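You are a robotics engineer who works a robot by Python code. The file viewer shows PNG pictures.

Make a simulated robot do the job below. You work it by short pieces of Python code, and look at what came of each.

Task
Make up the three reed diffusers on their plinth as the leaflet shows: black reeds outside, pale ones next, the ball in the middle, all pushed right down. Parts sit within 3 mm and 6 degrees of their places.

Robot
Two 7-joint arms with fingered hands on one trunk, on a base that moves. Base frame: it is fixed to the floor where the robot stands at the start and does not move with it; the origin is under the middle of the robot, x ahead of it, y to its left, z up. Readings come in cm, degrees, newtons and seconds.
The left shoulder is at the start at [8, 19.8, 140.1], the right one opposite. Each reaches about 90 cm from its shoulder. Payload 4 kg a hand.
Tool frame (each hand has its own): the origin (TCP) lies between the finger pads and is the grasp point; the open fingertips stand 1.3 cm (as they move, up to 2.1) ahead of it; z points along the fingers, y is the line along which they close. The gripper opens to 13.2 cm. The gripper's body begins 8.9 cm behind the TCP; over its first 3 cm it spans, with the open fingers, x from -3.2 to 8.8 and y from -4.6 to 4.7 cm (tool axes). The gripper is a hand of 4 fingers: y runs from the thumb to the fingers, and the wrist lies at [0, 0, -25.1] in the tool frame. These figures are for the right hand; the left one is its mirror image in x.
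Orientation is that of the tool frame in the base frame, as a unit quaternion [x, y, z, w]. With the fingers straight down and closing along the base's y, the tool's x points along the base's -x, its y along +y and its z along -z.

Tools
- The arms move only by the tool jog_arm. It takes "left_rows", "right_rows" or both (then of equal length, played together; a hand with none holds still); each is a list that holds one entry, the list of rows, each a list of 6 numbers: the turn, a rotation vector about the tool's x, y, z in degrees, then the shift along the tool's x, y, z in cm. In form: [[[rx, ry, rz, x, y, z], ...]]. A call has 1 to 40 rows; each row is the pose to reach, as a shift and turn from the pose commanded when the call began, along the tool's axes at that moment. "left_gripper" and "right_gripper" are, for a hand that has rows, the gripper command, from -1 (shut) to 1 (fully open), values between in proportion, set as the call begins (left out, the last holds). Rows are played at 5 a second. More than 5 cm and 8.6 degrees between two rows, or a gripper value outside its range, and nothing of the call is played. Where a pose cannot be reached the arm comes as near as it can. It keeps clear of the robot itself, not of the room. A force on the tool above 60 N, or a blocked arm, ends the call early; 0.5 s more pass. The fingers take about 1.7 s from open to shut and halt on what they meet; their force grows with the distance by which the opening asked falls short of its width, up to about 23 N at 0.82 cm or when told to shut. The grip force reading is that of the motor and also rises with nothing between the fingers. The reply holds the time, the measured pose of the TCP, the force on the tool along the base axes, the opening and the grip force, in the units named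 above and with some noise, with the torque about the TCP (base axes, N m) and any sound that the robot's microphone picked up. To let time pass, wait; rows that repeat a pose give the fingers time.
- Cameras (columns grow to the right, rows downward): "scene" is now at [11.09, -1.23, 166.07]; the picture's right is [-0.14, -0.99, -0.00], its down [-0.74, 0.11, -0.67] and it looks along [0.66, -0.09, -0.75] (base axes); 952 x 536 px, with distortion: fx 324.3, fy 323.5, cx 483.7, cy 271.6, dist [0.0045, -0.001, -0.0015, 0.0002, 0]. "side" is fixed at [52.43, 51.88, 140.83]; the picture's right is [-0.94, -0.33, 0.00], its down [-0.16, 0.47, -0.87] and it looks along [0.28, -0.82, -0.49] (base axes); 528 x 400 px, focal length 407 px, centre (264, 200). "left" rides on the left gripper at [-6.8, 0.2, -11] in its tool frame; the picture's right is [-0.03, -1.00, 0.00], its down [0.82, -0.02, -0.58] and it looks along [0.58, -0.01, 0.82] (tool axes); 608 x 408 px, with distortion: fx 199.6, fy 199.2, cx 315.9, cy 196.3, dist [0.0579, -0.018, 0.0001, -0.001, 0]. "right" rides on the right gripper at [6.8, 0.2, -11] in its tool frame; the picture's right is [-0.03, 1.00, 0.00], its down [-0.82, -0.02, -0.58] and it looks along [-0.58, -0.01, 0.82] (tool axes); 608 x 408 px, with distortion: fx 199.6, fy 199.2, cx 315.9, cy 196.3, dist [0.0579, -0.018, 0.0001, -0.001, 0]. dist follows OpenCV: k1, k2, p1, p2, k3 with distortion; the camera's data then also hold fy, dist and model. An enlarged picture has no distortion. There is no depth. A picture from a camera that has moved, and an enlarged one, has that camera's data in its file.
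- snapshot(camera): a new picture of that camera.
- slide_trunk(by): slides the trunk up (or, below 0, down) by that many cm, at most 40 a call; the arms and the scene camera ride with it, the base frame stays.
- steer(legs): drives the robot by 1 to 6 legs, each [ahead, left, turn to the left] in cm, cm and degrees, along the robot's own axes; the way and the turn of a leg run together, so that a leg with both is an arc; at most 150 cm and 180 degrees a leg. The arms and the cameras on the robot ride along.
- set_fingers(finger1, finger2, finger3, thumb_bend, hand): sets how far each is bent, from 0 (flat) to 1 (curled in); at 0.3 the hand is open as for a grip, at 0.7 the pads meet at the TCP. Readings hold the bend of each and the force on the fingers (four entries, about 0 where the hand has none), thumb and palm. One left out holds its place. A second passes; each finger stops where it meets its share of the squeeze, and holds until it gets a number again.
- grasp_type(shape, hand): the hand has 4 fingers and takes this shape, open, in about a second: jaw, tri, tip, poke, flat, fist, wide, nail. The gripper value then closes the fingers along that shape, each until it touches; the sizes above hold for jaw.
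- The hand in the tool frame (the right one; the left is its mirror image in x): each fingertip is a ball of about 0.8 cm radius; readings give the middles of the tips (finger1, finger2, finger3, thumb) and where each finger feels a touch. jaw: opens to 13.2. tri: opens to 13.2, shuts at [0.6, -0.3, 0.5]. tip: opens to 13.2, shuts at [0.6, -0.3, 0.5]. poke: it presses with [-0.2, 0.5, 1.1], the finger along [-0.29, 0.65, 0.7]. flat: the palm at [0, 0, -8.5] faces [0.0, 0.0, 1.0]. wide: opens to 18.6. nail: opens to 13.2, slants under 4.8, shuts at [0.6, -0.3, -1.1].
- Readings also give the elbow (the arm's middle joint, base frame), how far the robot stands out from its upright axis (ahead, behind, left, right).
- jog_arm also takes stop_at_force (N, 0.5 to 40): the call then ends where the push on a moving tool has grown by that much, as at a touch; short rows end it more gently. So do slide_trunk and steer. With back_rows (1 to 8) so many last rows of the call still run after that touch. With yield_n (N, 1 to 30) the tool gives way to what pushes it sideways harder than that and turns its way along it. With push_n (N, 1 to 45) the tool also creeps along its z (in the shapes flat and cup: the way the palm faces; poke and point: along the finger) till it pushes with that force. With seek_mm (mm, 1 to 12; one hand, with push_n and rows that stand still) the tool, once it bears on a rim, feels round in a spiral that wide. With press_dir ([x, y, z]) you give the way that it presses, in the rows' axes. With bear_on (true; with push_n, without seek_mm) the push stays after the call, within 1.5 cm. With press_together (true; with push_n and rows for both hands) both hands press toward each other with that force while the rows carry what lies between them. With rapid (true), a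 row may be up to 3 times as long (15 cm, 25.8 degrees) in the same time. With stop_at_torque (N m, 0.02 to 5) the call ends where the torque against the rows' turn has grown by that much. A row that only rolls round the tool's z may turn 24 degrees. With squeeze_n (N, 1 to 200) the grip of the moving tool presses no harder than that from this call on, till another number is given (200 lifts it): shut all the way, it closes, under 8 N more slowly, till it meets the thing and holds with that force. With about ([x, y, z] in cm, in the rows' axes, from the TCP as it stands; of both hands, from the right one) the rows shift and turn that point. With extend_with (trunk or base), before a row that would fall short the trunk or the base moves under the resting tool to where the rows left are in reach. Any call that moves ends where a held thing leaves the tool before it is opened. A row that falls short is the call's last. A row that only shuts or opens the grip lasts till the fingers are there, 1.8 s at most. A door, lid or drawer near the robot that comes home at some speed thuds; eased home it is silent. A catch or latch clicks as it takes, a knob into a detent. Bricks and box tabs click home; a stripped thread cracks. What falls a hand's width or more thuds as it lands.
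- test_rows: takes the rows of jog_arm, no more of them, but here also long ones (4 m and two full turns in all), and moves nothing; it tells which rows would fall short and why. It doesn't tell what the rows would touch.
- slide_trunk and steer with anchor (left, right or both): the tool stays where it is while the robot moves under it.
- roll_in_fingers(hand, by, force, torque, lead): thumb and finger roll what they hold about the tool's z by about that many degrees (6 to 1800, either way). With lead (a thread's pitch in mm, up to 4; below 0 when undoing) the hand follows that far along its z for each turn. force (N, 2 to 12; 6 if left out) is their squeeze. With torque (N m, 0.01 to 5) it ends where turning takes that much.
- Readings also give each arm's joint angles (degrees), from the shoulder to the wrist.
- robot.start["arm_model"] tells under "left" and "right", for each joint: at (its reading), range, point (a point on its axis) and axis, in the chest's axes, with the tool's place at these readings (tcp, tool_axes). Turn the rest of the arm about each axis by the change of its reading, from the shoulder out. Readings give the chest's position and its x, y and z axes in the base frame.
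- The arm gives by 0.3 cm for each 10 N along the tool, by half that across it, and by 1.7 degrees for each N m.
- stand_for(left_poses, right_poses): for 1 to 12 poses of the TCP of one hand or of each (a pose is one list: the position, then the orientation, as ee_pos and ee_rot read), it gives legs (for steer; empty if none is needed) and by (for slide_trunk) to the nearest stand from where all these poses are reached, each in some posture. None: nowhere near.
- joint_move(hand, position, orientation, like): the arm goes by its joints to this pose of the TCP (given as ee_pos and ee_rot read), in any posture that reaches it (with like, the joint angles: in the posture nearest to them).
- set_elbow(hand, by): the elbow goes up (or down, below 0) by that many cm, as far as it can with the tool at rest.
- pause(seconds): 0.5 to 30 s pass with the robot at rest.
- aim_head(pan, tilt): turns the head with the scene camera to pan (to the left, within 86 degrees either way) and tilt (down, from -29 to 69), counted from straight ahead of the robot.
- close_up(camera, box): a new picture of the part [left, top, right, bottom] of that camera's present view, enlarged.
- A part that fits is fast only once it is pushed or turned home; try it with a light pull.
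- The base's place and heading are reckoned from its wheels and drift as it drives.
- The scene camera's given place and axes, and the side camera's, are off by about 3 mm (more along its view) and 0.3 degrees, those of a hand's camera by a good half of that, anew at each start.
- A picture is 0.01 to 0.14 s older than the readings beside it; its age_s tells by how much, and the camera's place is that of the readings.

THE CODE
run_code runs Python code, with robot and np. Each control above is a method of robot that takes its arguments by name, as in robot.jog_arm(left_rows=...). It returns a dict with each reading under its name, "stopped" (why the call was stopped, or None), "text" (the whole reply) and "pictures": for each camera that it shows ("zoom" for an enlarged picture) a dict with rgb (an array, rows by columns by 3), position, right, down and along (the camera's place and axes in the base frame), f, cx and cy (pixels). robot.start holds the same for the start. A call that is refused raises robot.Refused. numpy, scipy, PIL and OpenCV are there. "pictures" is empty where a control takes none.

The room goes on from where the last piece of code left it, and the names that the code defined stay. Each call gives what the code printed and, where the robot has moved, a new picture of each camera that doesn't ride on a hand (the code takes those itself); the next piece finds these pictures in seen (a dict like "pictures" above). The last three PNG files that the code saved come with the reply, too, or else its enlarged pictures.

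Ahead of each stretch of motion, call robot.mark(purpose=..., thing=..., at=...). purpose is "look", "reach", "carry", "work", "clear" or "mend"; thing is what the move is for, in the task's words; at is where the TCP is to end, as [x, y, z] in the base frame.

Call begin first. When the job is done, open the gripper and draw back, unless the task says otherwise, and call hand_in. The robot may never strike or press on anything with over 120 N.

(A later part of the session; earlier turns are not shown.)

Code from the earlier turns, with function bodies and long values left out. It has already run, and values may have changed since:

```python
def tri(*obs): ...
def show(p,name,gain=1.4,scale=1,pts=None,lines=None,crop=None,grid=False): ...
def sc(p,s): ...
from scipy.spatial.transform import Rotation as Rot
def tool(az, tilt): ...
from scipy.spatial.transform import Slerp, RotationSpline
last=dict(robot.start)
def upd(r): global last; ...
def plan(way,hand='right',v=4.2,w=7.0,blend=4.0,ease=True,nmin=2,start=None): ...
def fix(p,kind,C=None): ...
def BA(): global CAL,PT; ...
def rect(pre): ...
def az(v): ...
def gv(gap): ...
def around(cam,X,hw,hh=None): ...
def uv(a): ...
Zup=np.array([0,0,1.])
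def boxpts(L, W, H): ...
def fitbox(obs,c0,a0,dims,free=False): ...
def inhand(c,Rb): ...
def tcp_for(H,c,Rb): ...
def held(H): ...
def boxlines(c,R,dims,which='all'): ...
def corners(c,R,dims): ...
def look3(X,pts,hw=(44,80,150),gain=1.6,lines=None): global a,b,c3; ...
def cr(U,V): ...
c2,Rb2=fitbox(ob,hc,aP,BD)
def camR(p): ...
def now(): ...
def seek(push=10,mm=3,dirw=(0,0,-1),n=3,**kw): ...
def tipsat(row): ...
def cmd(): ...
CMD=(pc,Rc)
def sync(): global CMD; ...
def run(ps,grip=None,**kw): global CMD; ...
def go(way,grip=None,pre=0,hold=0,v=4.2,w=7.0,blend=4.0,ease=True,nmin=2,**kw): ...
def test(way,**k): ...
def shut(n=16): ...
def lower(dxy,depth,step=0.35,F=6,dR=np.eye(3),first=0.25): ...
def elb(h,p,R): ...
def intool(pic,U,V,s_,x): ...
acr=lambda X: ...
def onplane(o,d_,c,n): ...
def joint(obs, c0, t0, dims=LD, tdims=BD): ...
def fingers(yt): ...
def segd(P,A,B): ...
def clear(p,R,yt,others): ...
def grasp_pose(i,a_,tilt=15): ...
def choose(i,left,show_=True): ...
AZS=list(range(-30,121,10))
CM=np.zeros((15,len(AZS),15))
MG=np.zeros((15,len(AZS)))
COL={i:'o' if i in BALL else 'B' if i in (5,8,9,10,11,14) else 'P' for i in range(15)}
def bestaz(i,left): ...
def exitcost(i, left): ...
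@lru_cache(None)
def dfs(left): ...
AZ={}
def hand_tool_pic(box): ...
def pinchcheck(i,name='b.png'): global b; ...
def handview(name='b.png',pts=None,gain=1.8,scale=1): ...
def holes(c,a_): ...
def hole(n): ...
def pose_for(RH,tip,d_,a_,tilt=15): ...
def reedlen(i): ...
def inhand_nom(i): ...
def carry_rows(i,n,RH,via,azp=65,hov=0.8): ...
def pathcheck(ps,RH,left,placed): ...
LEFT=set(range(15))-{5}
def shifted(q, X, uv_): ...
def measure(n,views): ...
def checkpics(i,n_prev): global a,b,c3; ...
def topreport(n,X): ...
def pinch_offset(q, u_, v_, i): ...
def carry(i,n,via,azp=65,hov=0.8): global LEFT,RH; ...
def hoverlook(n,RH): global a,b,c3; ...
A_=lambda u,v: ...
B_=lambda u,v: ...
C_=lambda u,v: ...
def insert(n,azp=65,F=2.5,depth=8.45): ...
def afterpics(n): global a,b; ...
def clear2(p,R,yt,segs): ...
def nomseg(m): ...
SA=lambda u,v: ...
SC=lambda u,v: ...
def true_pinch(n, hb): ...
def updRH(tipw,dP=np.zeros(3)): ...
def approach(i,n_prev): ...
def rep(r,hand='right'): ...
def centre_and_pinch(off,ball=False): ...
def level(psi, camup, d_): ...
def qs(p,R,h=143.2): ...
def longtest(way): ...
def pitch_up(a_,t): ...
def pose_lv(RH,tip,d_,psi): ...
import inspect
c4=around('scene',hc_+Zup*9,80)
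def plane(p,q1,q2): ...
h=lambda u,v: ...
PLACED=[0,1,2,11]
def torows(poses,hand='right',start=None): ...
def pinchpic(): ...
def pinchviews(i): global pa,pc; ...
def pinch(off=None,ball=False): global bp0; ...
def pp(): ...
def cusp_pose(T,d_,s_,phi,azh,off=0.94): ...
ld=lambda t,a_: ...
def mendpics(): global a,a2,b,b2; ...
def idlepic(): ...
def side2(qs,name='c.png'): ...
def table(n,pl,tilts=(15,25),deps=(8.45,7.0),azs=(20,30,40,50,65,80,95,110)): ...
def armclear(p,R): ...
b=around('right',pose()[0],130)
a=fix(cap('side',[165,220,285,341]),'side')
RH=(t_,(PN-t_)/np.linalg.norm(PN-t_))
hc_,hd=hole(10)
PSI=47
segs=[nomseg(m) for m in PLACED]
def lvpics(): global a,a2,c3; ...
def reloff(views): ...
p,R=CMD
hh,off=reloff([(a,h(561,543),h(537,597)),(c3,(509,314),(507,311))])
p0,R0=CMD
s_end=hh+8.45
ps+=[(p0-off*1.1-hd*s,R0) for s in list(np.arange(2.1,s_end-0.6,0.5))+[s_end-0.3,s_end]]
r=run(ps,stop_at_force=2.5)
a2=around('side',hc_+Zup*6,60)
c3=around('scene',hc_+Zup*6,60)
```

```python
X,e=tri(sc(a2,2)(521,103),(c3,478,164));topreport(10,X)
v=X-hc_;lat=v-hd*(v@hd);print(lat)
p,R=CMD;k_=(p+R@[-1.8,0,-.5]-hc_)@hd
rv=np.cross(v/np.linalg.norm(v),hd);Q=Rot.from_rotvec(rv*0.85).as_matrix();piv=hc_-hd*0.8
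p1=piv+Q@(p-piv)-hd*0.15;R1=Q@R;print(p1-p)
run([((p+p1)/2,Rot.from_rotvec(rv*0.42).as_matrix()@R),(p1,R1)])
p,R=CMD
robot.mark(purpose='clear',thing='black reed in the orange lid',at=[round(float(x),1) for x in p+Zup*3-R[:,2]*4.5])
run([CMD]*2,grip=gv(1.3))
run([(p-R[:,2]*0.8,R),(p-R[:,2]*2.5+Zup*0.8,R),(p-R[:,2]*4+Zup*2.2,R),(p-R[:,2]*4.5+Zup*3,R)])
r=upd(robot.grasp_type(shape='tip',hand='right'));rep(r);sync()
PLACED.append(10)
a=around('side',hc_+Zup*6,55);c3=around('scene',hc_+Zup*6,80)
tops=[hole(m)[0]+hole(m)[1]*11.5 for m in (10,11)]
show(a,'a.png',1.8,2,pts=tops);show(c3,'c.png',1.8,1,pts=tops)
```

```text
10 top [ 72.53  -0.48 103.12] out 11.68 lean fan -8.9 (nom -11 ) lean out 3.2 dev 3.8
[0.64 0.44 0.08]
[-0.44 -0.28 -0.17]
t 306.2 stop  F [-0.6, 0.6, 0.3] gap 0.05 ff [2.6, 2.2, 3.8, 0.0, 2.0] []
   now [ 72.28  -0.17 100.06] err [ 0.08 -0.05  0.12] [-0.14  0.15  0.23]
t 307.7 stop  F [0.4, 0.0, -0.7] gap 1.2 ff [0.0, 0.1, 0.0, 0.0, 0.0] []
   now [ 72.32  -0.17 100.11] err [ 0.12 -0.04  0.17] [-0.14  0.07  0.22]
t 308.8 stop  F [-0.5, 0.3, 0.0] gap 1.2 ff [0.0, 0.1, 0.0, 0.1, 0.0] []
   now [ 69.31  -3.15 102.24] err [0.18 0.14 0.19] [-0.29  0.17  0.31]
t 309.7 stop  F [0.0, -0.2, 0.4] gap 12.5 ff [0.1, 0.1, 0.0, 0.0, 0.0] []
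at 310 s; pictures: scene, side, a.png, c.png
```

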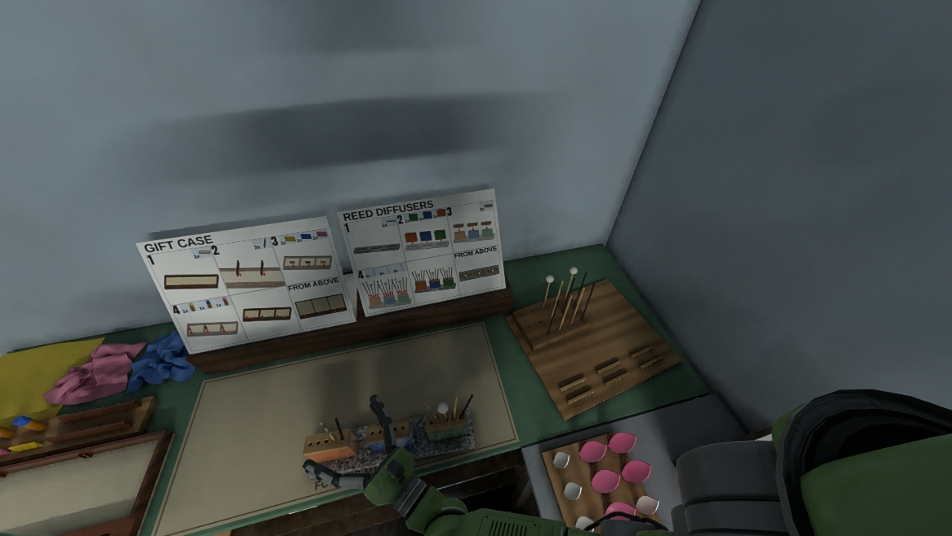

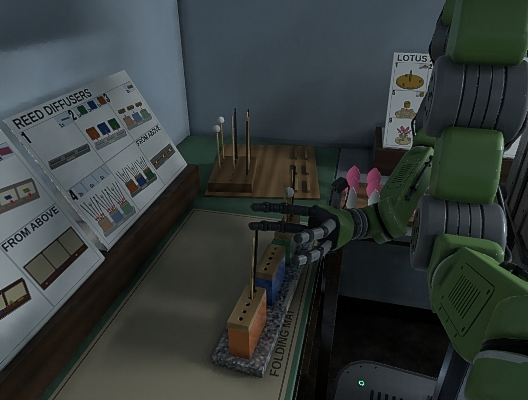

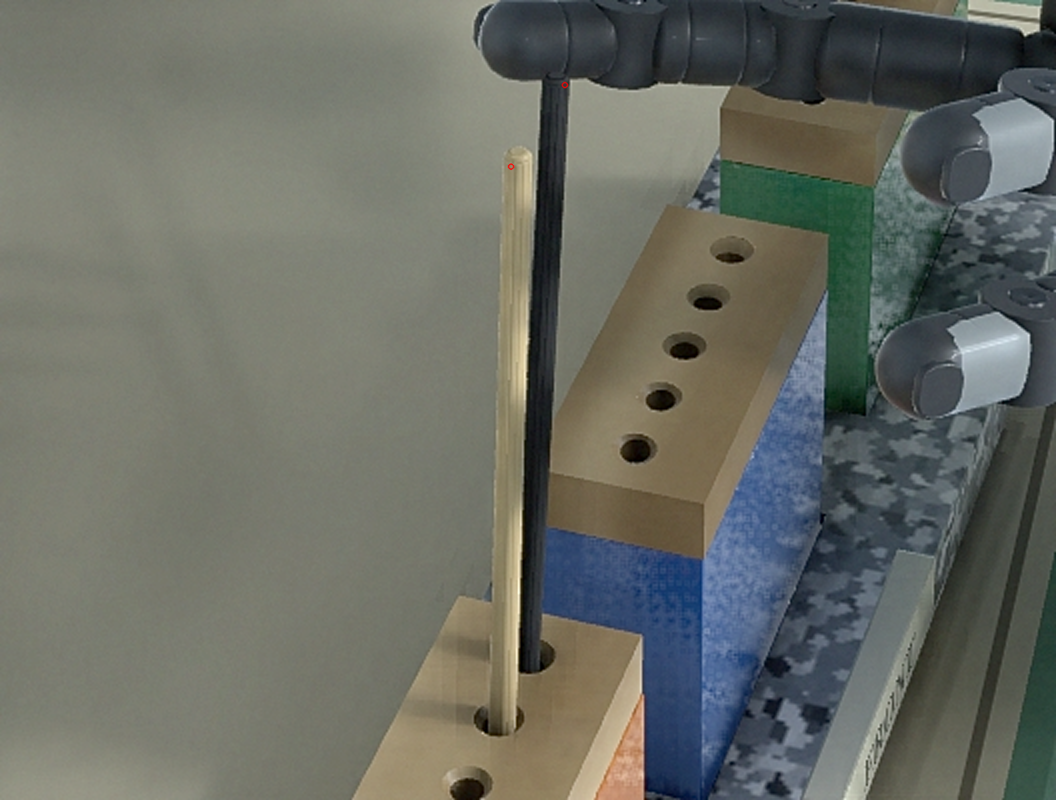

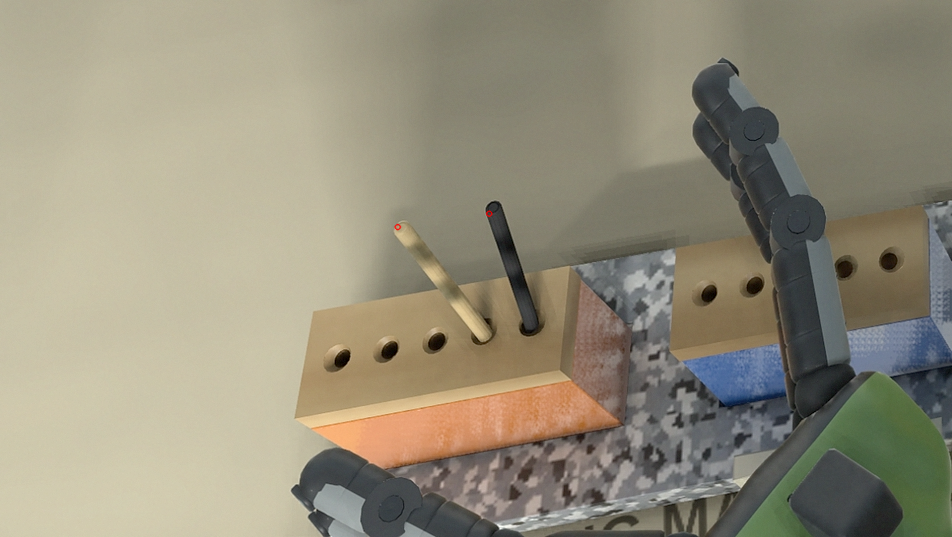

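```python
HOLES=[4,5,6,7,8,9,12,13,14]
PAT='BPoPPB'+''.join('BPoPB'[n%5] for n in HOLES);dfs.cache_clear()
c_,ORD=dfs(frozenset(LEFT));print(c_,ORD)
l=frozenset(LEFT)
for i,n in zip(ORD,HOLES):
    s_,az_,cl,mg=bestaz(i,l);print(i,COL[i],'->',n,'az',az_,'clear',round(cl,2),'margin',round(mg),'exit',exitcost(i,l));AZ[i]=az_;l=l-{i}
i=ORD[0];n=4
pg,Rg,u=grasp_pose(i,AZ[i]);pg=pg+Rg@np.array([0.15,0,-0.05]);p,R=CMD
way=[(p+Zup*7+[1,-1,0],R),(np.array([78,-13,112.]),tool(178,-57)),(np.array([88,-35,111.]),tool(115,-15)),(pg+u*5.5,Rg),(pg+u*1.6,Rg)]
psA=plan(way,start=CMD,blend=3.0,v=4.4,w=7.6)+[(pg+u*z,Rg) for z in (0.8,0.25,0)]
t=robot.test_rows(right_rows=torows(psA,start=CMD))['text'];print(len(psA),t[:60])
segs=[nomseg(m) for m in PLACED]
c1=[round(float(clear2(p_,R_,max(1.8,7.4-0.78*max(0,k-1)),segs)),1) for k,(p_,R_) in enumerate(psA)];c2=[round(float(clear(p_,R_,1.8,LEFT-{i})),1) for p_,R_ in psA];c4=[float(armclear(p_,R_)[1]) for p_,R_ in psA[::2]]
print(c1,c2,c4)
assert 'every row' in t and min(c1)>1.5 and min(c2)>0.5 and min(c4)>9
robot.mark(purpose='reach',thing='black reed',at=[round(float(x),1) for x in pg])
r=run(psA,grip=gv(2.0))
checkpics(i,10);pinchviews(i)
```

```text
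0.4638 (9, 11, 12, 2, 7, 8, 4, 13, 14)
9 B -> 4 az -30 clear 1.61 margin 26 exit 2
11 B -> 5 az 70 clear 1.75 margin 22 exit 0
12 P -> 6 az 70 clear 1.3 margin 22 exit 0
2 o -> 7 az 30 clear 2.75 margin 10 exit 0
7 P -> 8 az 70 clear 1.73 margin 17 exit 0
8 B -> 9 az 60 clear 1.71 margin 15 exit 0
4 o -> 12 az -10 clear 4.58 margin 12 exit 0
13 P -> 13 az 80 clear 1.7 margin 23 exit 0
14 B -> 14 az 70 clear 9.0 margin 21 exit 0
Traceback (most recent call last):
  File "code128", line 12, in <module>
    t=robot.test_rows(right_rows=torows(psA,start=CMD))['text'];print(len(psA),t[:60])
      ~~~~~~~~~~~~~~~^^^^^^^^^^^^^^^^^^^^^^^^^^^^^^^^^^
Refused: the rows must be a list of 1 to 40 entries
at 310 s; pictures: none, as the robot has not moved
```

```python
l=frozenset(LEFT-{11})
for j in (8,9,14):
    o=[k for k in l if k!=j];cl=CM[j][:,o].min(1)
    print(j,[(a_,round(float(c),1),int(m)) for a_,c,m in zip(AZS,cl,MG[j])],exitcost(j,l))
print(dfs(l))
for j in (8,9,14):
    c_,o=dfs(l-{j});ll=l-{j};s=[]
    for i in o:
        s_,az_,cl,mg=bestaz(i,ll);s.append((i,az_,round(float(cl),1),exitcost(i,ll)));ll=ll-{i}
    print(j,round(c_,2),s)
```

```text
8 [(-30, -0.3, 29), (-20, 0.1, 26), (-10, -0.4, 23), (0, -0.9, 20), (10, -0.6, 18), (20, -0.1, 16), (30, 0.3, 15), (40, 0.4, 14), (50, 0.0, 14), (60, -0.3, 14), (70, -0.6, 15), (80, -0.3, 16), (90, -0.0, 18), (100, -0.6, 19), (110, -0.8, 21), (120, -0.5, 22)] 1
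9 [(-30, 1.6, 25), (-20, 1.2, 22), (-10, 0.6, 20), (0, 0.1, 17), (10, -0.3, 15), (20, -0.4, 13), (30, 0.0, 12), (40, 0.6, 11), (50, 0.5, 10), (60, -0.0, 10), (70, -0.5, 10), (80, -0.9, 10), (90, -0.7, 9), (100, -0.3, -99), (110, 0.1, -99), (120, 0.2, -99)] 2
14 [(-30, -0.6, 31), (-20, -0.9, 28), (-10, -0.6, 26), (0, -0.6, 23), (10, -1.0, 22), (20, -0.6, 20), (30, -0.5, 19), (40, -0.8, 19), (50, -0.4, 19), (60, 0.1, 20), (70, -0.2, 21), (80, -0.3, 22), (90, -0.0, 23), (100, 0.4, 24), (110, 0.3, 24), (120, -0.1, 21)] 0
(np.float64(0.4638), (9, 12, 2, 7, 8, 4, 13, 14))
8 0.24 [(12, 70, 1.3, 0), (2, 30, 2.8, 0), (7, 70, 4.5, 0), (9, 30, 1.6, 1), (4, -10, 4.6, 0), (13, 80, 1.7, 0), (14, 70, 9.0, 0)]
9 0.07 [(12, 70, 1.3, 0), (2, 30, 2.8, 0), (7, 70, 1.7, 0), (8, 60, 1.7, 0), (4, -10, 4.6, 0), (13, 80, 1.7, 0), (14, 70, 9.0, 0)]
14 0.09 [(12, 70, 1.3, 0), (2, 30, 2.8, 0), (7, 70, 1.7, 0), (8, 70, 1.2, 0), (4, -10, 2.9, 0), (13, 70, 1.4, 0), (9, 70, 9.0, 0)]
at 310 s; pictures: none, as the robot has not moved
```

```python
ORD=(11,9,12,2,7,8,4,13,14);AZ.update({11:70,9:-20,12:70,2:30,7:70,8:60,4:-10,13:80,14:70})
i=11;n=4
pg,Rg,u=grasp_pose(i,AZ[i]);pg=pg+Rg@np.array([0.15,0,-0.05]);p,R=CMD
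way=[(p+Zup*7+[1,-1,0],R),(np.array([78,-13,112.]),tool(178,-57)),(np.array([88,-35,111.]),tool(115,-15)),(pg+u*5.5,Rg),(pg+u*1.6,Rg)]
psA=plan(way,start=CMD,blend=3.0,v=4.4,w=7.6)+[(pg+u*z,Rg) for z in (0.8,0.25,0)]
t=robot.test_rows(right_rows=torows(psA,start=CMD))['text'];print(len(psA),t[:60])
segs=[nomseg(m) for m in PLACED]
c1=[round(float(clear2(p_,R_,max(1.8,7.4-0.78*max(0,k-1)),segs)),1) for k,(p_,R_) in enumerate(psA)];c2=[round(float(clear(p_,R_,1.8,LEFT-{i})),1) for p_,R_ in psA];c4=[float(armclear(p_,R_)[1]) for p_,R_ in psA[::2]]
print(c1,c2,c4)
assert 'every row' in t and min(c1)>1.5 and min(c2)>0.5 and min(c4)>9
robot.mark(purpose='reach',thing='black reed',at=[round(float(x),1) for x in pg])
r=run(psA,grip=gv(2.0))
checkpics(i,10);pinchviews(i)
```

```text
33 every row is in reach
right fingertips at the last pose, as 
[5.4, 5.6, 5.5, 5.2, 5.1, 5.3, 5.7, 6.2, 6.9, 7.4, 7.9, 7.9, 8.2, 8.7, 8.8, 9.0, 9.0, 9.0, 9.0, 9.0, 9.0, 9.0, 9.0, 9.0, 9.0, 9.0, 9.0, 9.0, 9.0, 9.0, 9.0, 9.0, 9.0] [9.0, 9.0, 9.0, 9.0, 9.0, 9.0, 9.0, 9.0, 9.0, 9.0, 9.0, 9.0, 9.0, 9.0, 9.0, 9.0, 9.0, 9.0, 9.0, 9.0, 9.0, 9.0, 9.0, 9.0, 9.0, 8.8, 6.5, 4.4, 2.6, 2.0, 1.8, 1.6, 1.6] [12.4, 12.2, 12.3, 12.9, 13.7, 14.8, 14.6, 15.7, 17.4, 19.6, 22.6, 25.6, 29.2, 32.0, 30.2, 29.3, 28.6]
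t 317.4 stop  F [0.1, 0.1, -0.2] gap 2.16 ff [0.0, 0.0, 0.0, 0.1, 0.1] []
   now [ 94.45 -51.09 102.25] err [ 0.06  0.05 -0.07] [-0.09  0.12  0.02]
at 317 s; pictures: scene, side, a.png, c.png
```

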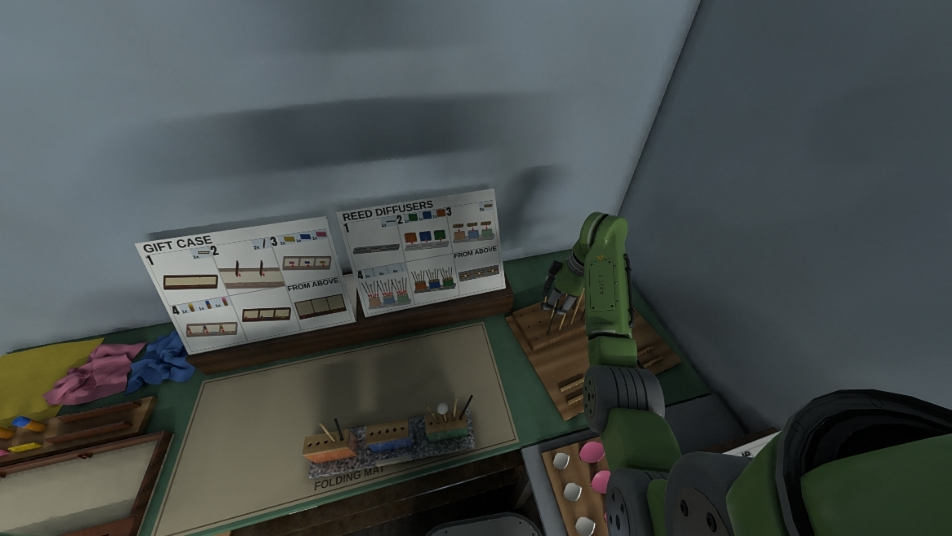

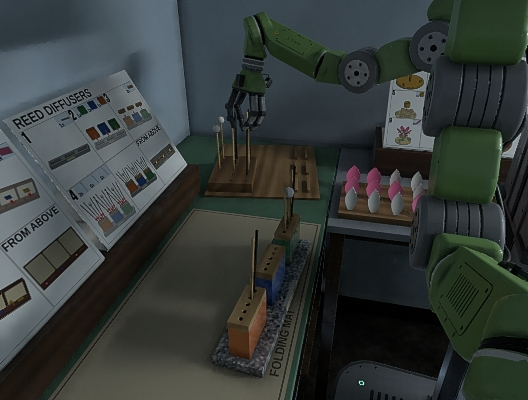

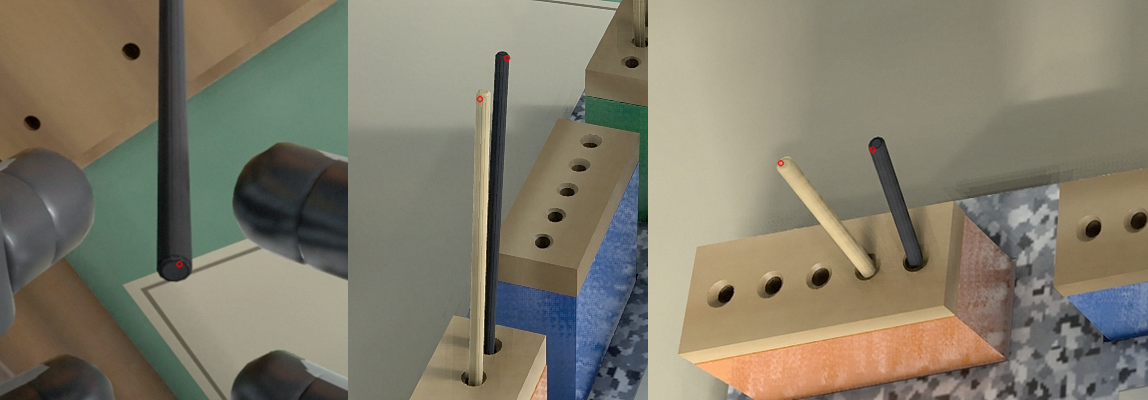

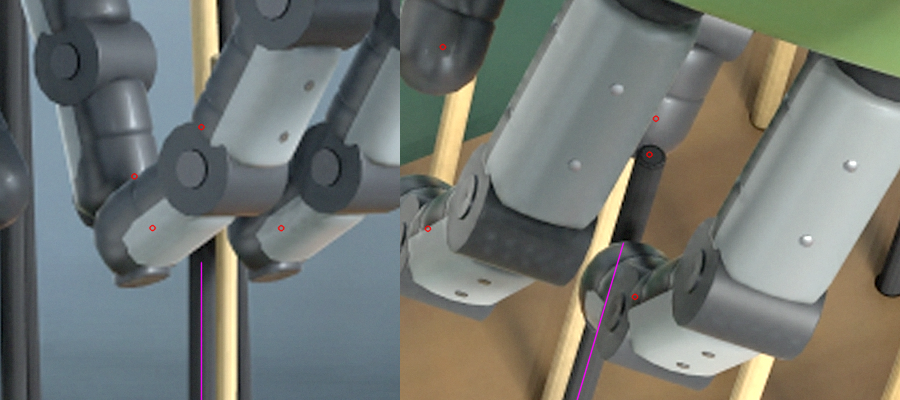

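```python
X,e=tri(SA(502,56),SC(877,144));topreport(10,X)
X,e=tri(SA(484,93),SC(785,164));topreport(11,X)
pinch();AZP=65
carry(i,n,[(90.5,-47)],azp=AZP,hov=1.3);pp()
```

```text
10 top [ 72.08  -1.   102.83] out 11.47 lean fan -11.6 (nom -11 ) lean out 0.9 dev 1.1
11 top [ 71.73   1.72 103.16] out 11.63 lean fan -6.4 (nom -5.5 ) lean out -0.5 dev 1.1
t 319.1 stop  F [0.6, -0.4, 0.4] gap 0.0 ff [4.1, 0.0, 0.1, 0.1, 4.1] []
   now [ 94.45 -51.09 102.25] err [ 0.06  0.05 -0.07] [-0.09  0.14  0.03]
[[1.81, 0.34, 0.5], None, None, [1.73, -0.21, 0.46]]
rows 18 rack 3.4 placed 1.2 hand 2.8 every row is in reach
t 323.2 stop  F [-0.5, -0.8, -0.4] gap 0.0 ff [3.5, 0.0, 0.1, 0.0, 3.5] []
   now [ 72.74 -12.44 111.59] err [-0.15  0.22 -0.15] [ 0.01 -0.01 -0.03]
pred hole [[208.0, 225.0], [601.0, 179.0], [999.0, 208.0]]
[[1.84, 0.18, 0.65], None, None, [1.8, -0.36, 0.61]]
at 323 s; pictures: scene, side, a.png, b.png
```

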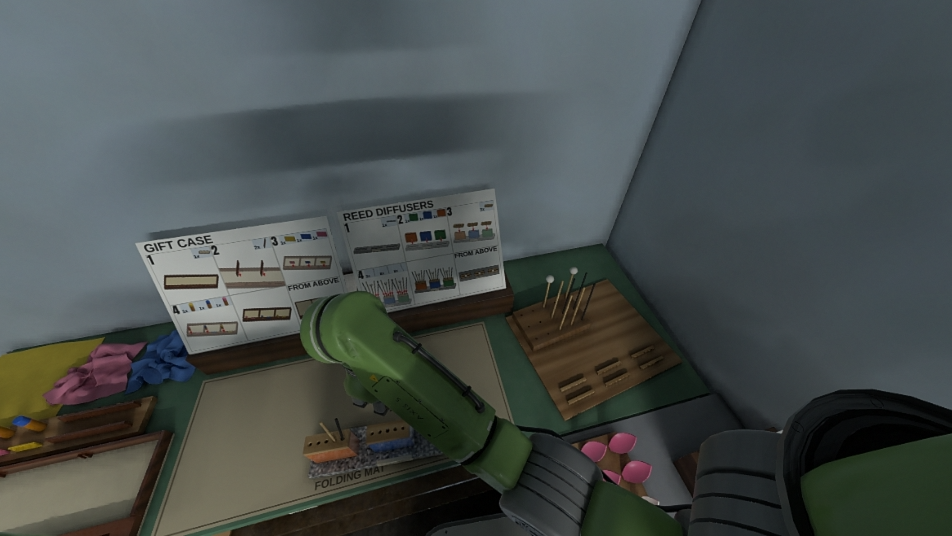

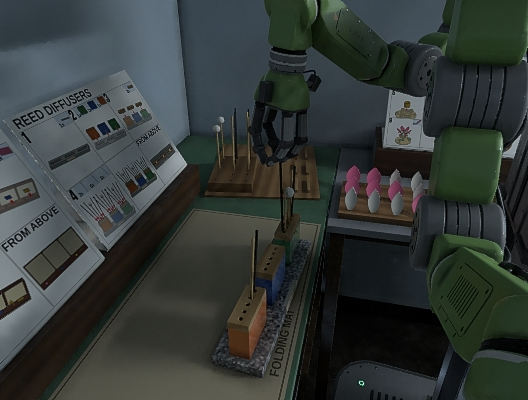

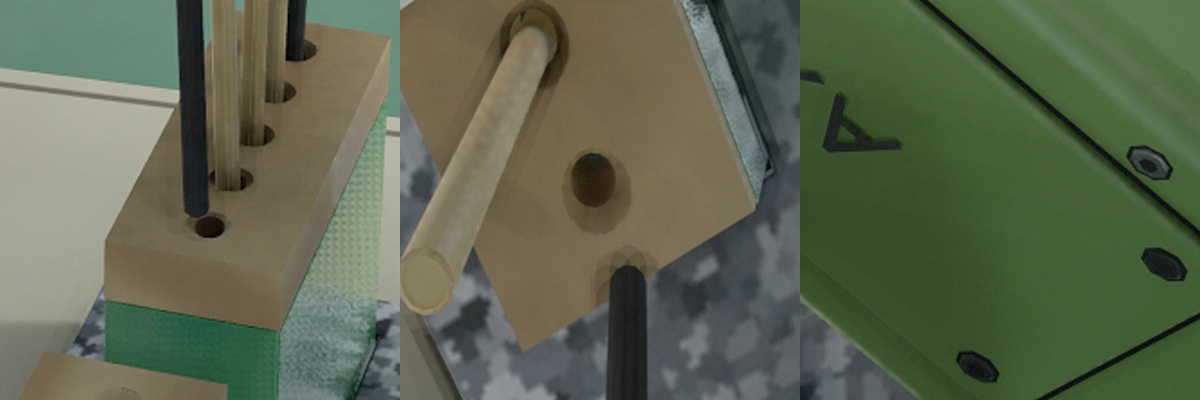

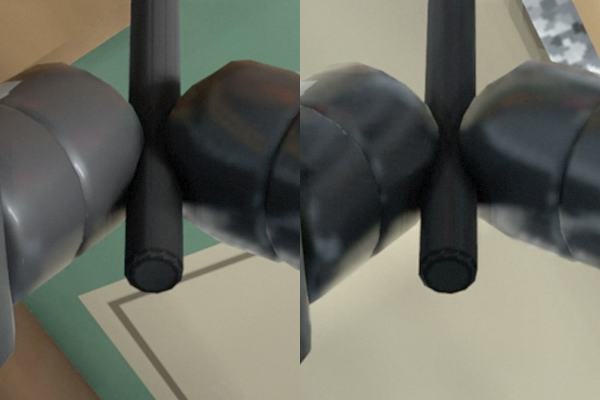

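```python
hc_,hd=hole(n)
tipw=measure(n,[(a,A_(196,211),A_(207,224)),(b,B_(628,284),B_(596,192))])
dP=true_pinch(n,B_(596,192))
RH=updRH(tipw,dP*0.6)
def lineup(n,hgt=0.5):
    hc_,hd=hole(n);p,R=CMD;h0=(p+R@RH[0]-hc_)@hd
    p1,R1=pose_for(RH,hc_+hd*max(h0-0.15,hgt),hd,AZP,TILT)
    Rm=Slerp([0,1],Rot.from_matrix([R,R1]))(0.55).as_matrix()
    run([(p+(p1-p)*0.55,Rm),(p1,R1),pose_for(RH,hc_+hd*(hgt+(max(h0-0.15,hgt)-hgt)*0.3),hd,AZP,TILT),pose_for(RH,hc_+hd*hgt,hd,AZP,TILT)])
    hoverlook(n,RH)
TILT=15
lineup(n)
```

```text
tip-hole [-0.06  1.05  0.99] along 1.18 off [-0.06  0.83 -0.16] [0.01, 0.01]
pinch off [-0.16  0.34  0.  ]
length 18.67 turn 2.0
t 324.2 stop  F [0.9, -0.4, -0.6] gap 0.0 ff [3.6, 0.0, 0.1, 0.0, 3.7] []
   now [ 72.94 -12.86 111.01] err [-0.05  0.1  -0.06] [ 0.09 -0.21  0.06]
pred hole [[208.0, 225.0], [604.0, 178.0], [999.0, 206.0]]
at 324 s; pictures: scene, side, a.png
```

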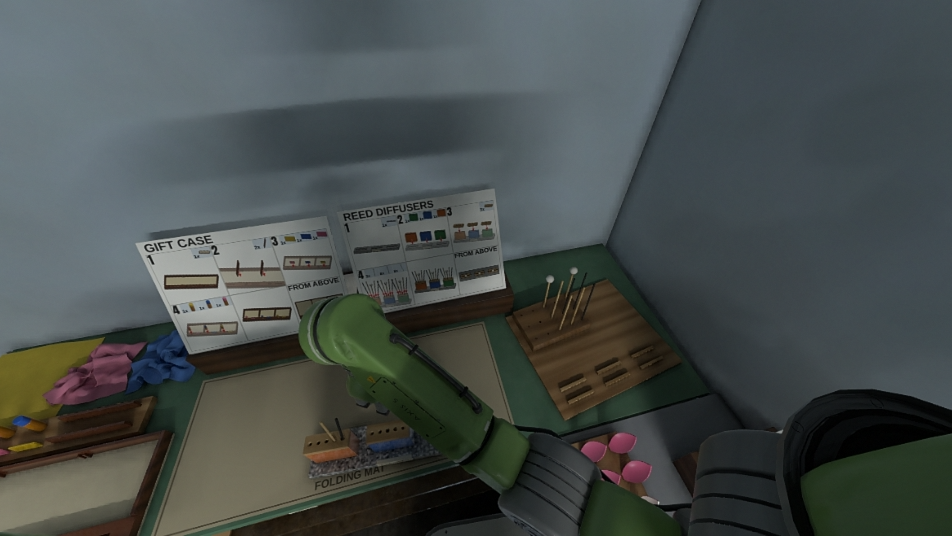

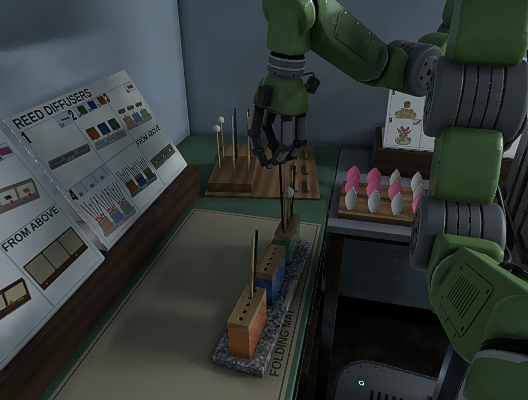

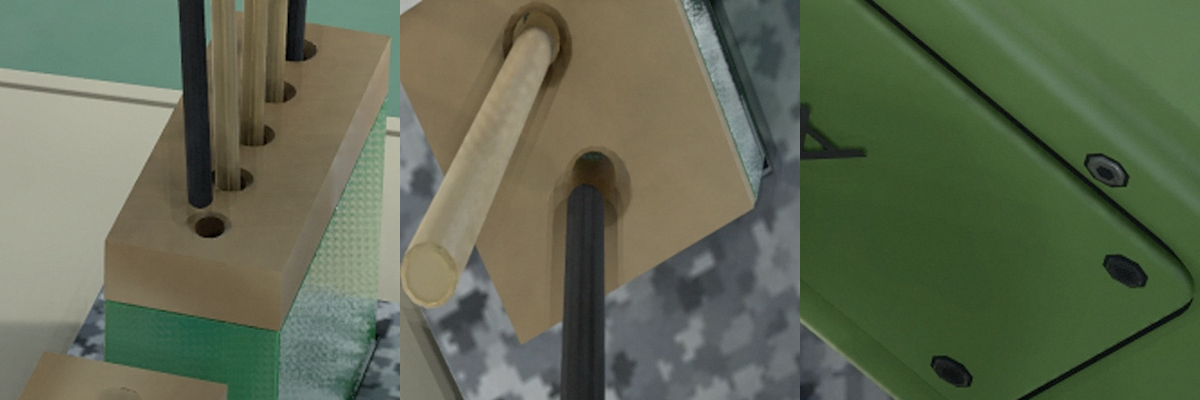

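```python
def enter(n,views,depth=8.45,lim=0.3):
    global hc_,hd
    hc_,hd=hole(n);hh,off=reloff(views);assert np.linalg.norm(off)<lim and hh>0.1
    p0,R0=CMD;s_end=hh+depth
    ss=[max(0,hh-0.4),hh-0.1,hh+0.3,hh+0.7]+list(np.linspace(hh+1.2,s_end-0.3,15))+[s_end]
    r=run([(p0-off-hd*s,R0) for s in ss],stop_at_force=2.5)
    print('depth',round((p0-CMD[0])@hd-hh,2),r.get('right_touch'));afterpics(n);pp()
enter(n,[(a,A_(200,202),A_(207,224)),(b,B_(586,203),B_(597,186))])
```

```text
height 0.56 off [ 0.14 -0.02  0.  ] [0.01, 0.01]
t 328.7 stop  F [0.6, 0.0, 0.8] gap 0.0 ff [3.3, 0.0, 0.1, 0.0, 3.3] []
   now [ 72.82 -14.71 102.13] err [-0.06 -0.05 -0.09] [ 0.02 -0.25  0.02]
depth 8.45 [[1.75, 0.29, 0.56], None, None, [1.86, -0.24, 0.55]]
[[1.75, 0.29, 0.56], None, None, [1.86, -0.24, 0.55]]
at 329 s; pictures: scene, side, a.png, b.png
```

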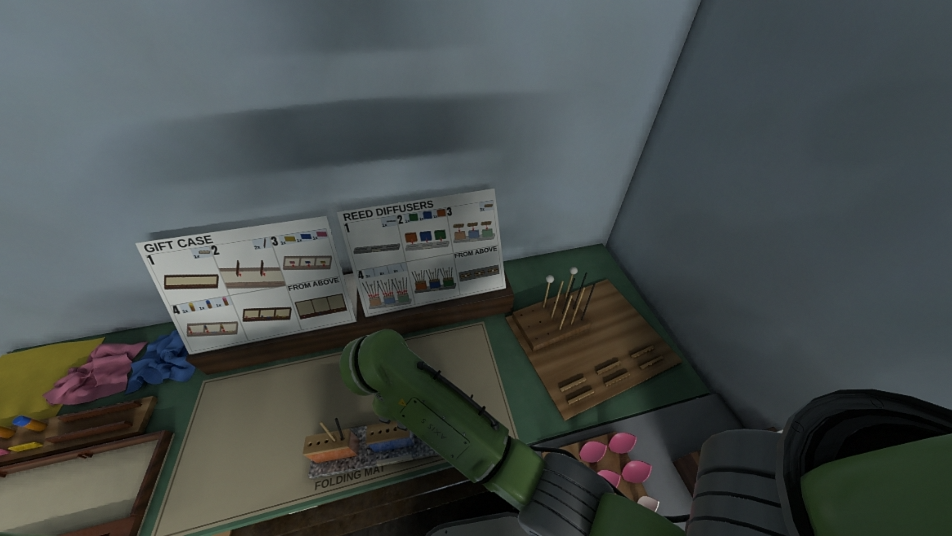

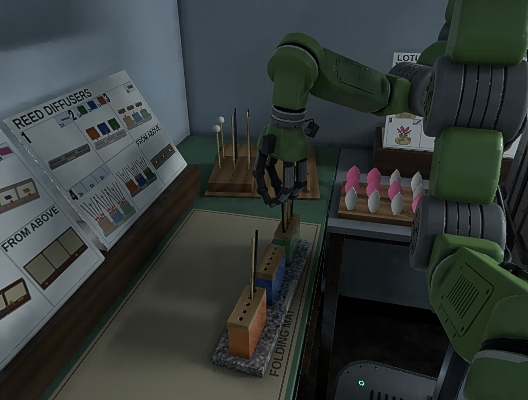

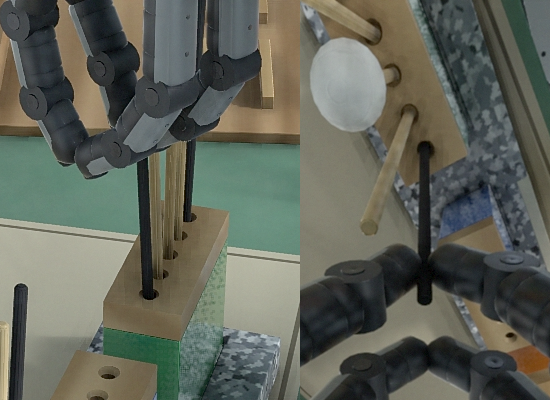

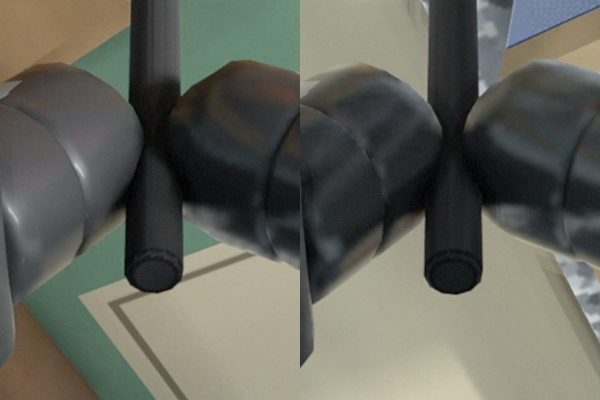

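```python
src=inspect.getsource(approach).replace('[0.19,0,-0.05]','[0.15,0.05,-0.05]');exec(src)
PLACED.append(4)
i=9;n=5
approach(i,4)
checkpics(i,4);pinchviews(i)
```

```text
rows 22 clear 1.0 1.3 every row is in reach
t 330.3 stop  F [-0.2, 0.2, 0.0] gap 1.87 ff [0.0, 0.1, 0.0, 0.0, 0.0] []
   now [ 72.81 -14.7  102.13] err [-0.07 -0.04 -0.09] [ 0.03 -0.25  0.02]
t 335.0 stop  F [0.1, 0.1, 1.1] gap 1.85 ff [0.0, 0.0, 0.0, 0.0, 0.0] []
   now [103.43 -63.17 102.32] err [ 0.13  0.17 -0.  ] [-0.14 -0.11  0.28]
at 335 s; pictures: scene, side, a.png, c.png
```

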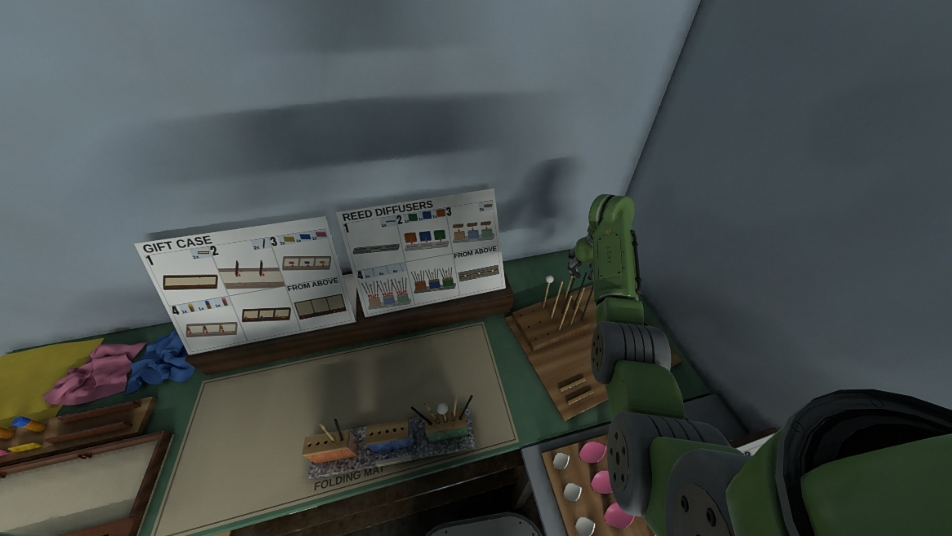

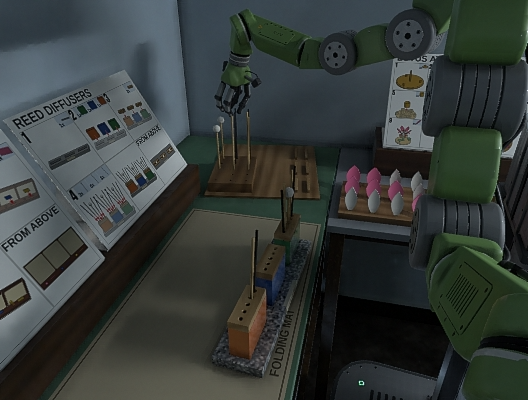

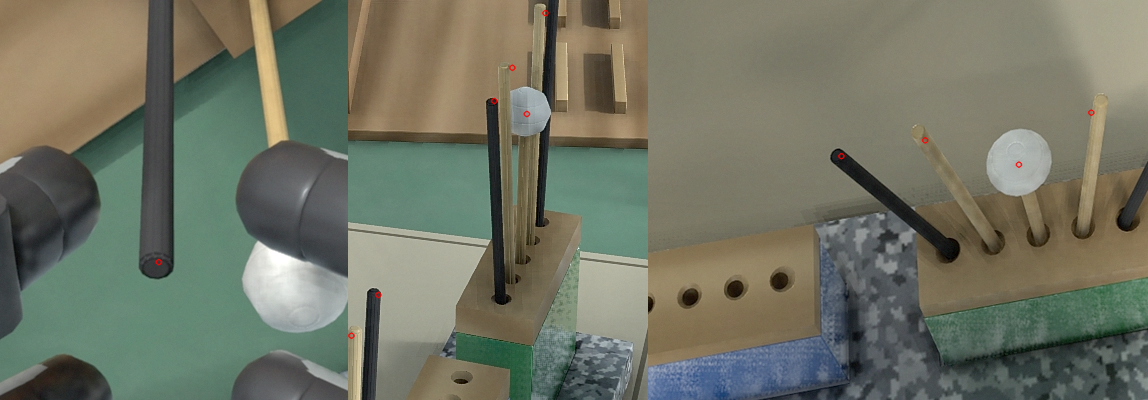

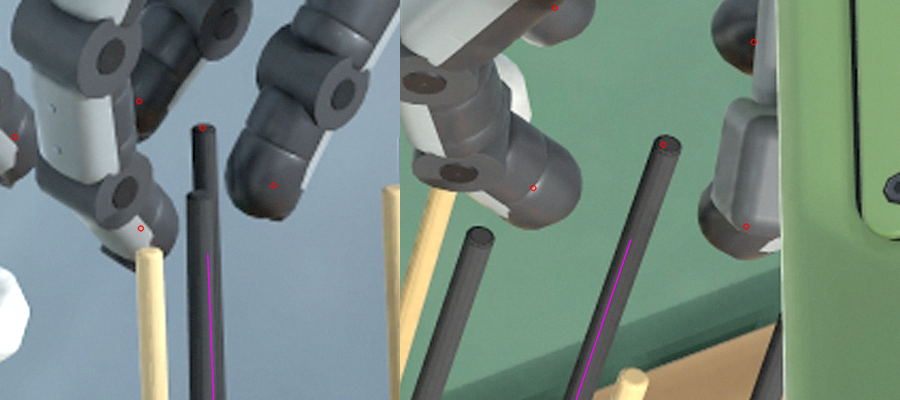

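```python
X,e=tri(SA(492,101),SC(838,155));topreport(4,X)
pinch();AZP=82
carry(i,n,[(99.7,-62.3,-16),(98.65,-59.7,-10),(97.35,-55.9,0),(95.2,-50.5,12),(86,-28,58)],azp=AZP,hov=1.3);pp()
```

```text
4 top [ 72.27 -15.79 102.92] out 11.53 lean fan 11.5 (nom 11 ) lean out 0.2 dev 0.5
t 336.5 stop  F [-0.3, 0.1, 0.1] gap 0.0 ff [3.5, 0.0, 0.1, 0.1, 3.5] []
   now [103.42 -63.16 102.34] err [0.12 0.18 0.01] [-0.18 -0.13  0.29]
[[1.85, 0.37, 0.5], None, None, [1.74, -0.2, 0.5]]
rows 23 rack 1.4 placed 1.2 hand 2.6 every row is in reach
t 341.6 stop  F [-0.7, -0.3, 0.0] gap 0.0 ff [3.8, 0.1, 0.1, 0.1, 3.8] []
   now [ 72.35 -14.17 112.16] err [-0.14  0.06 -0.15] [0.12 0.2  0.06]
pred hole [[205.0, 225.0], [604.0, 178.0], [1000.0, 210.0]]
[[1.77, 0.29, 0.49], None, None, [1.77, -0.17, 0.54]]
at 342 s; pictures: scene, side, a.png, b.png
```

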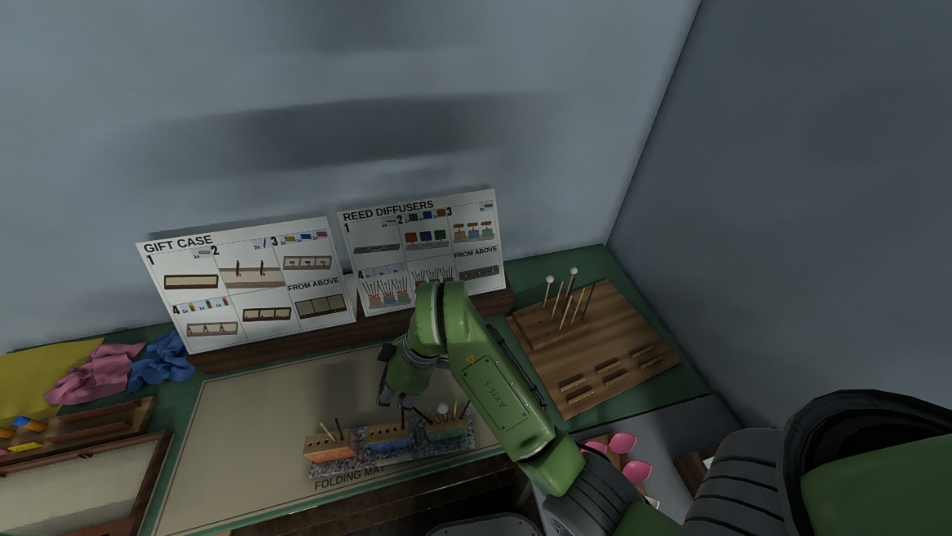

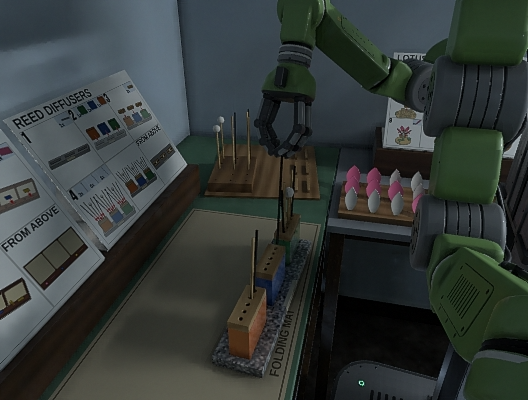

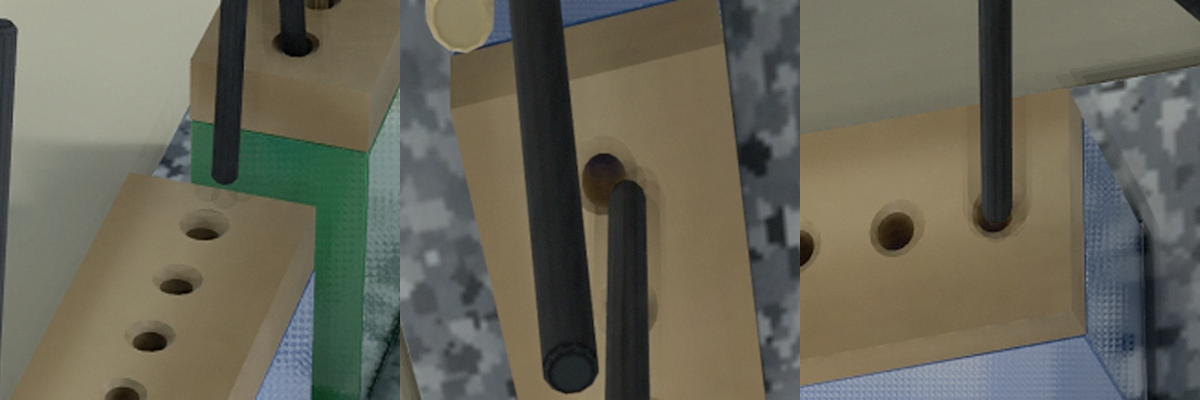

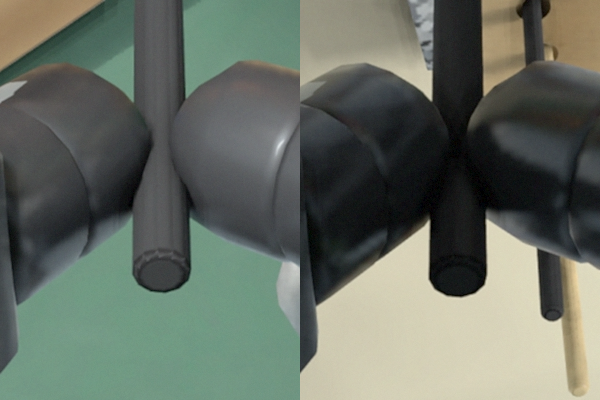

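```python
hc_,hd=hole(n)
tipw=measure(n,[(a,A_(225,178),A_(204,224)),(b,B_(627,199),B_(605,176)),(c3,C_(996,213),C_(996,213))])
dP=true_pinch(n,B_(605,176))
RH=updRH(tipw,dP*0.6)
lineup(n)
```

```text
tip-hole [-0.31 -0.17  1.  ] along 1.01 off [-0.31  0.02  0.01] [0.03, 0.04, 0.02]
pinch off [-0.01  0.26  0.  ]
length 18.76 turn 1.0
t 342.7 stop  F [0.7, -0.4, -0.2] gap 0.0 ff [3.8, 0.0, 0.0, 0.0, 3.8] []
   now [ 72.44 -14.17 111.7 ] err [-0.04  0.12 -0.09] [-0.04  0.11 -0.18]
pred hole [[205.0, 225.0], [602.0, 178.0], [1000.0, 208.0]]
at 343 s; pictures: scene, side, a.png
```

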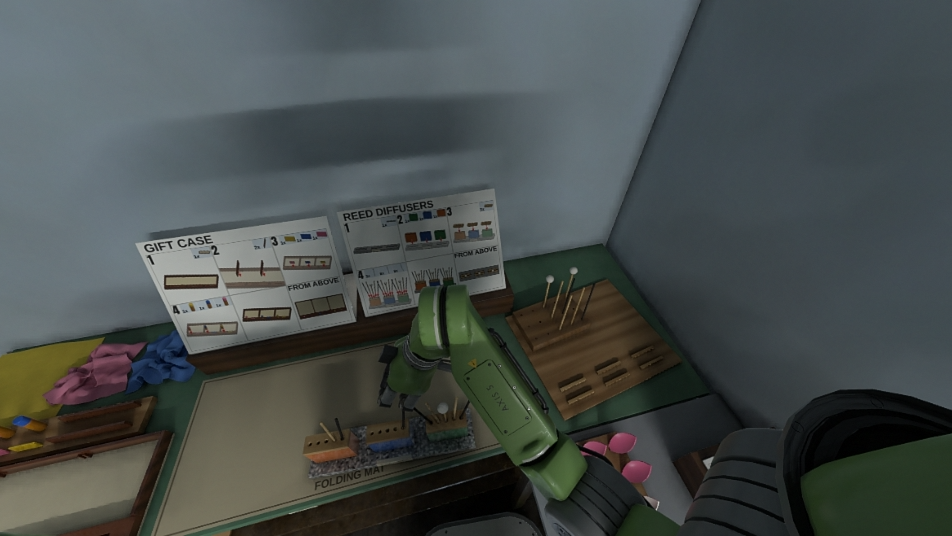

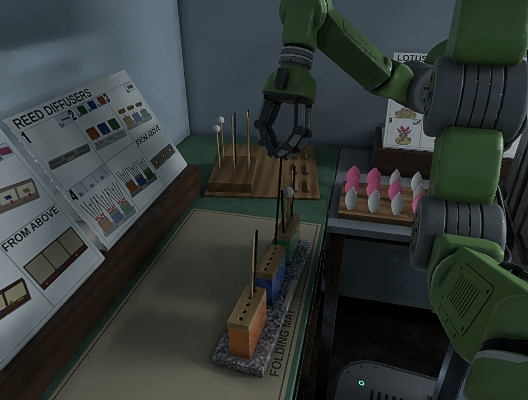

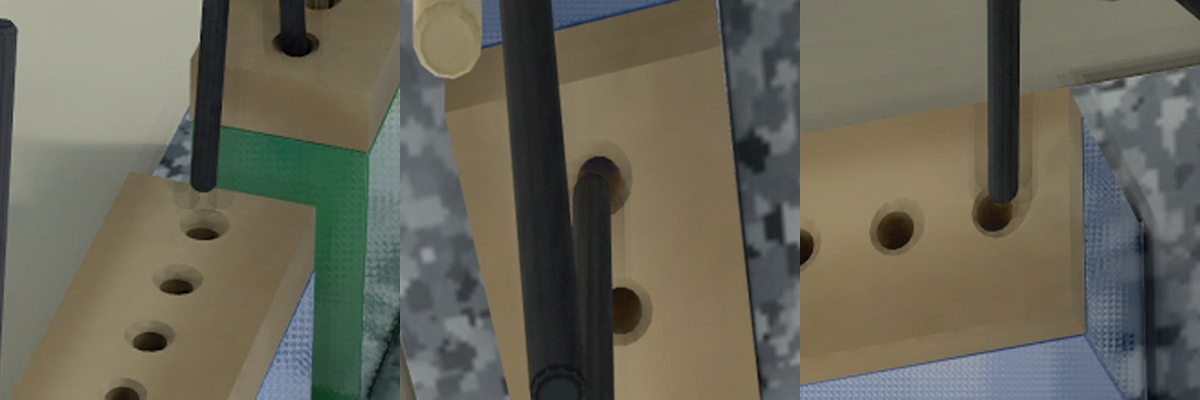

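```python
enter(n,[(a,A_(204,186),A_(204,224)),(b,B_(592,191),B_(602,178)),(c3,C_(1003,190),C_(996,212))])
```

```text
height 0.72 off [ 0.1  -0.09 -0.02] [0.03, 0.02, 0.02]
t 347.7 stop stopped in row 20 (right hand): the forc F [0.7, -0.3, 0.6] gap 0.0 ff [3.8, 0.1, 0.1, 0.1, 3.9] []
   now [ 72.27 -12.48 102.92] err [-0.17  0.03 -0.25] [ 0.01  0.1  -0.25]
depth 8.08 [[1.76, 0.33, 0.5], None, None, [1.87, -0.24, 0.46]]
[[1.76, 0.33, 0.5], None, None, [1.87, -0.24, 0.46]]
at 348 s; pictures: scene, side, a.png, b.png
```

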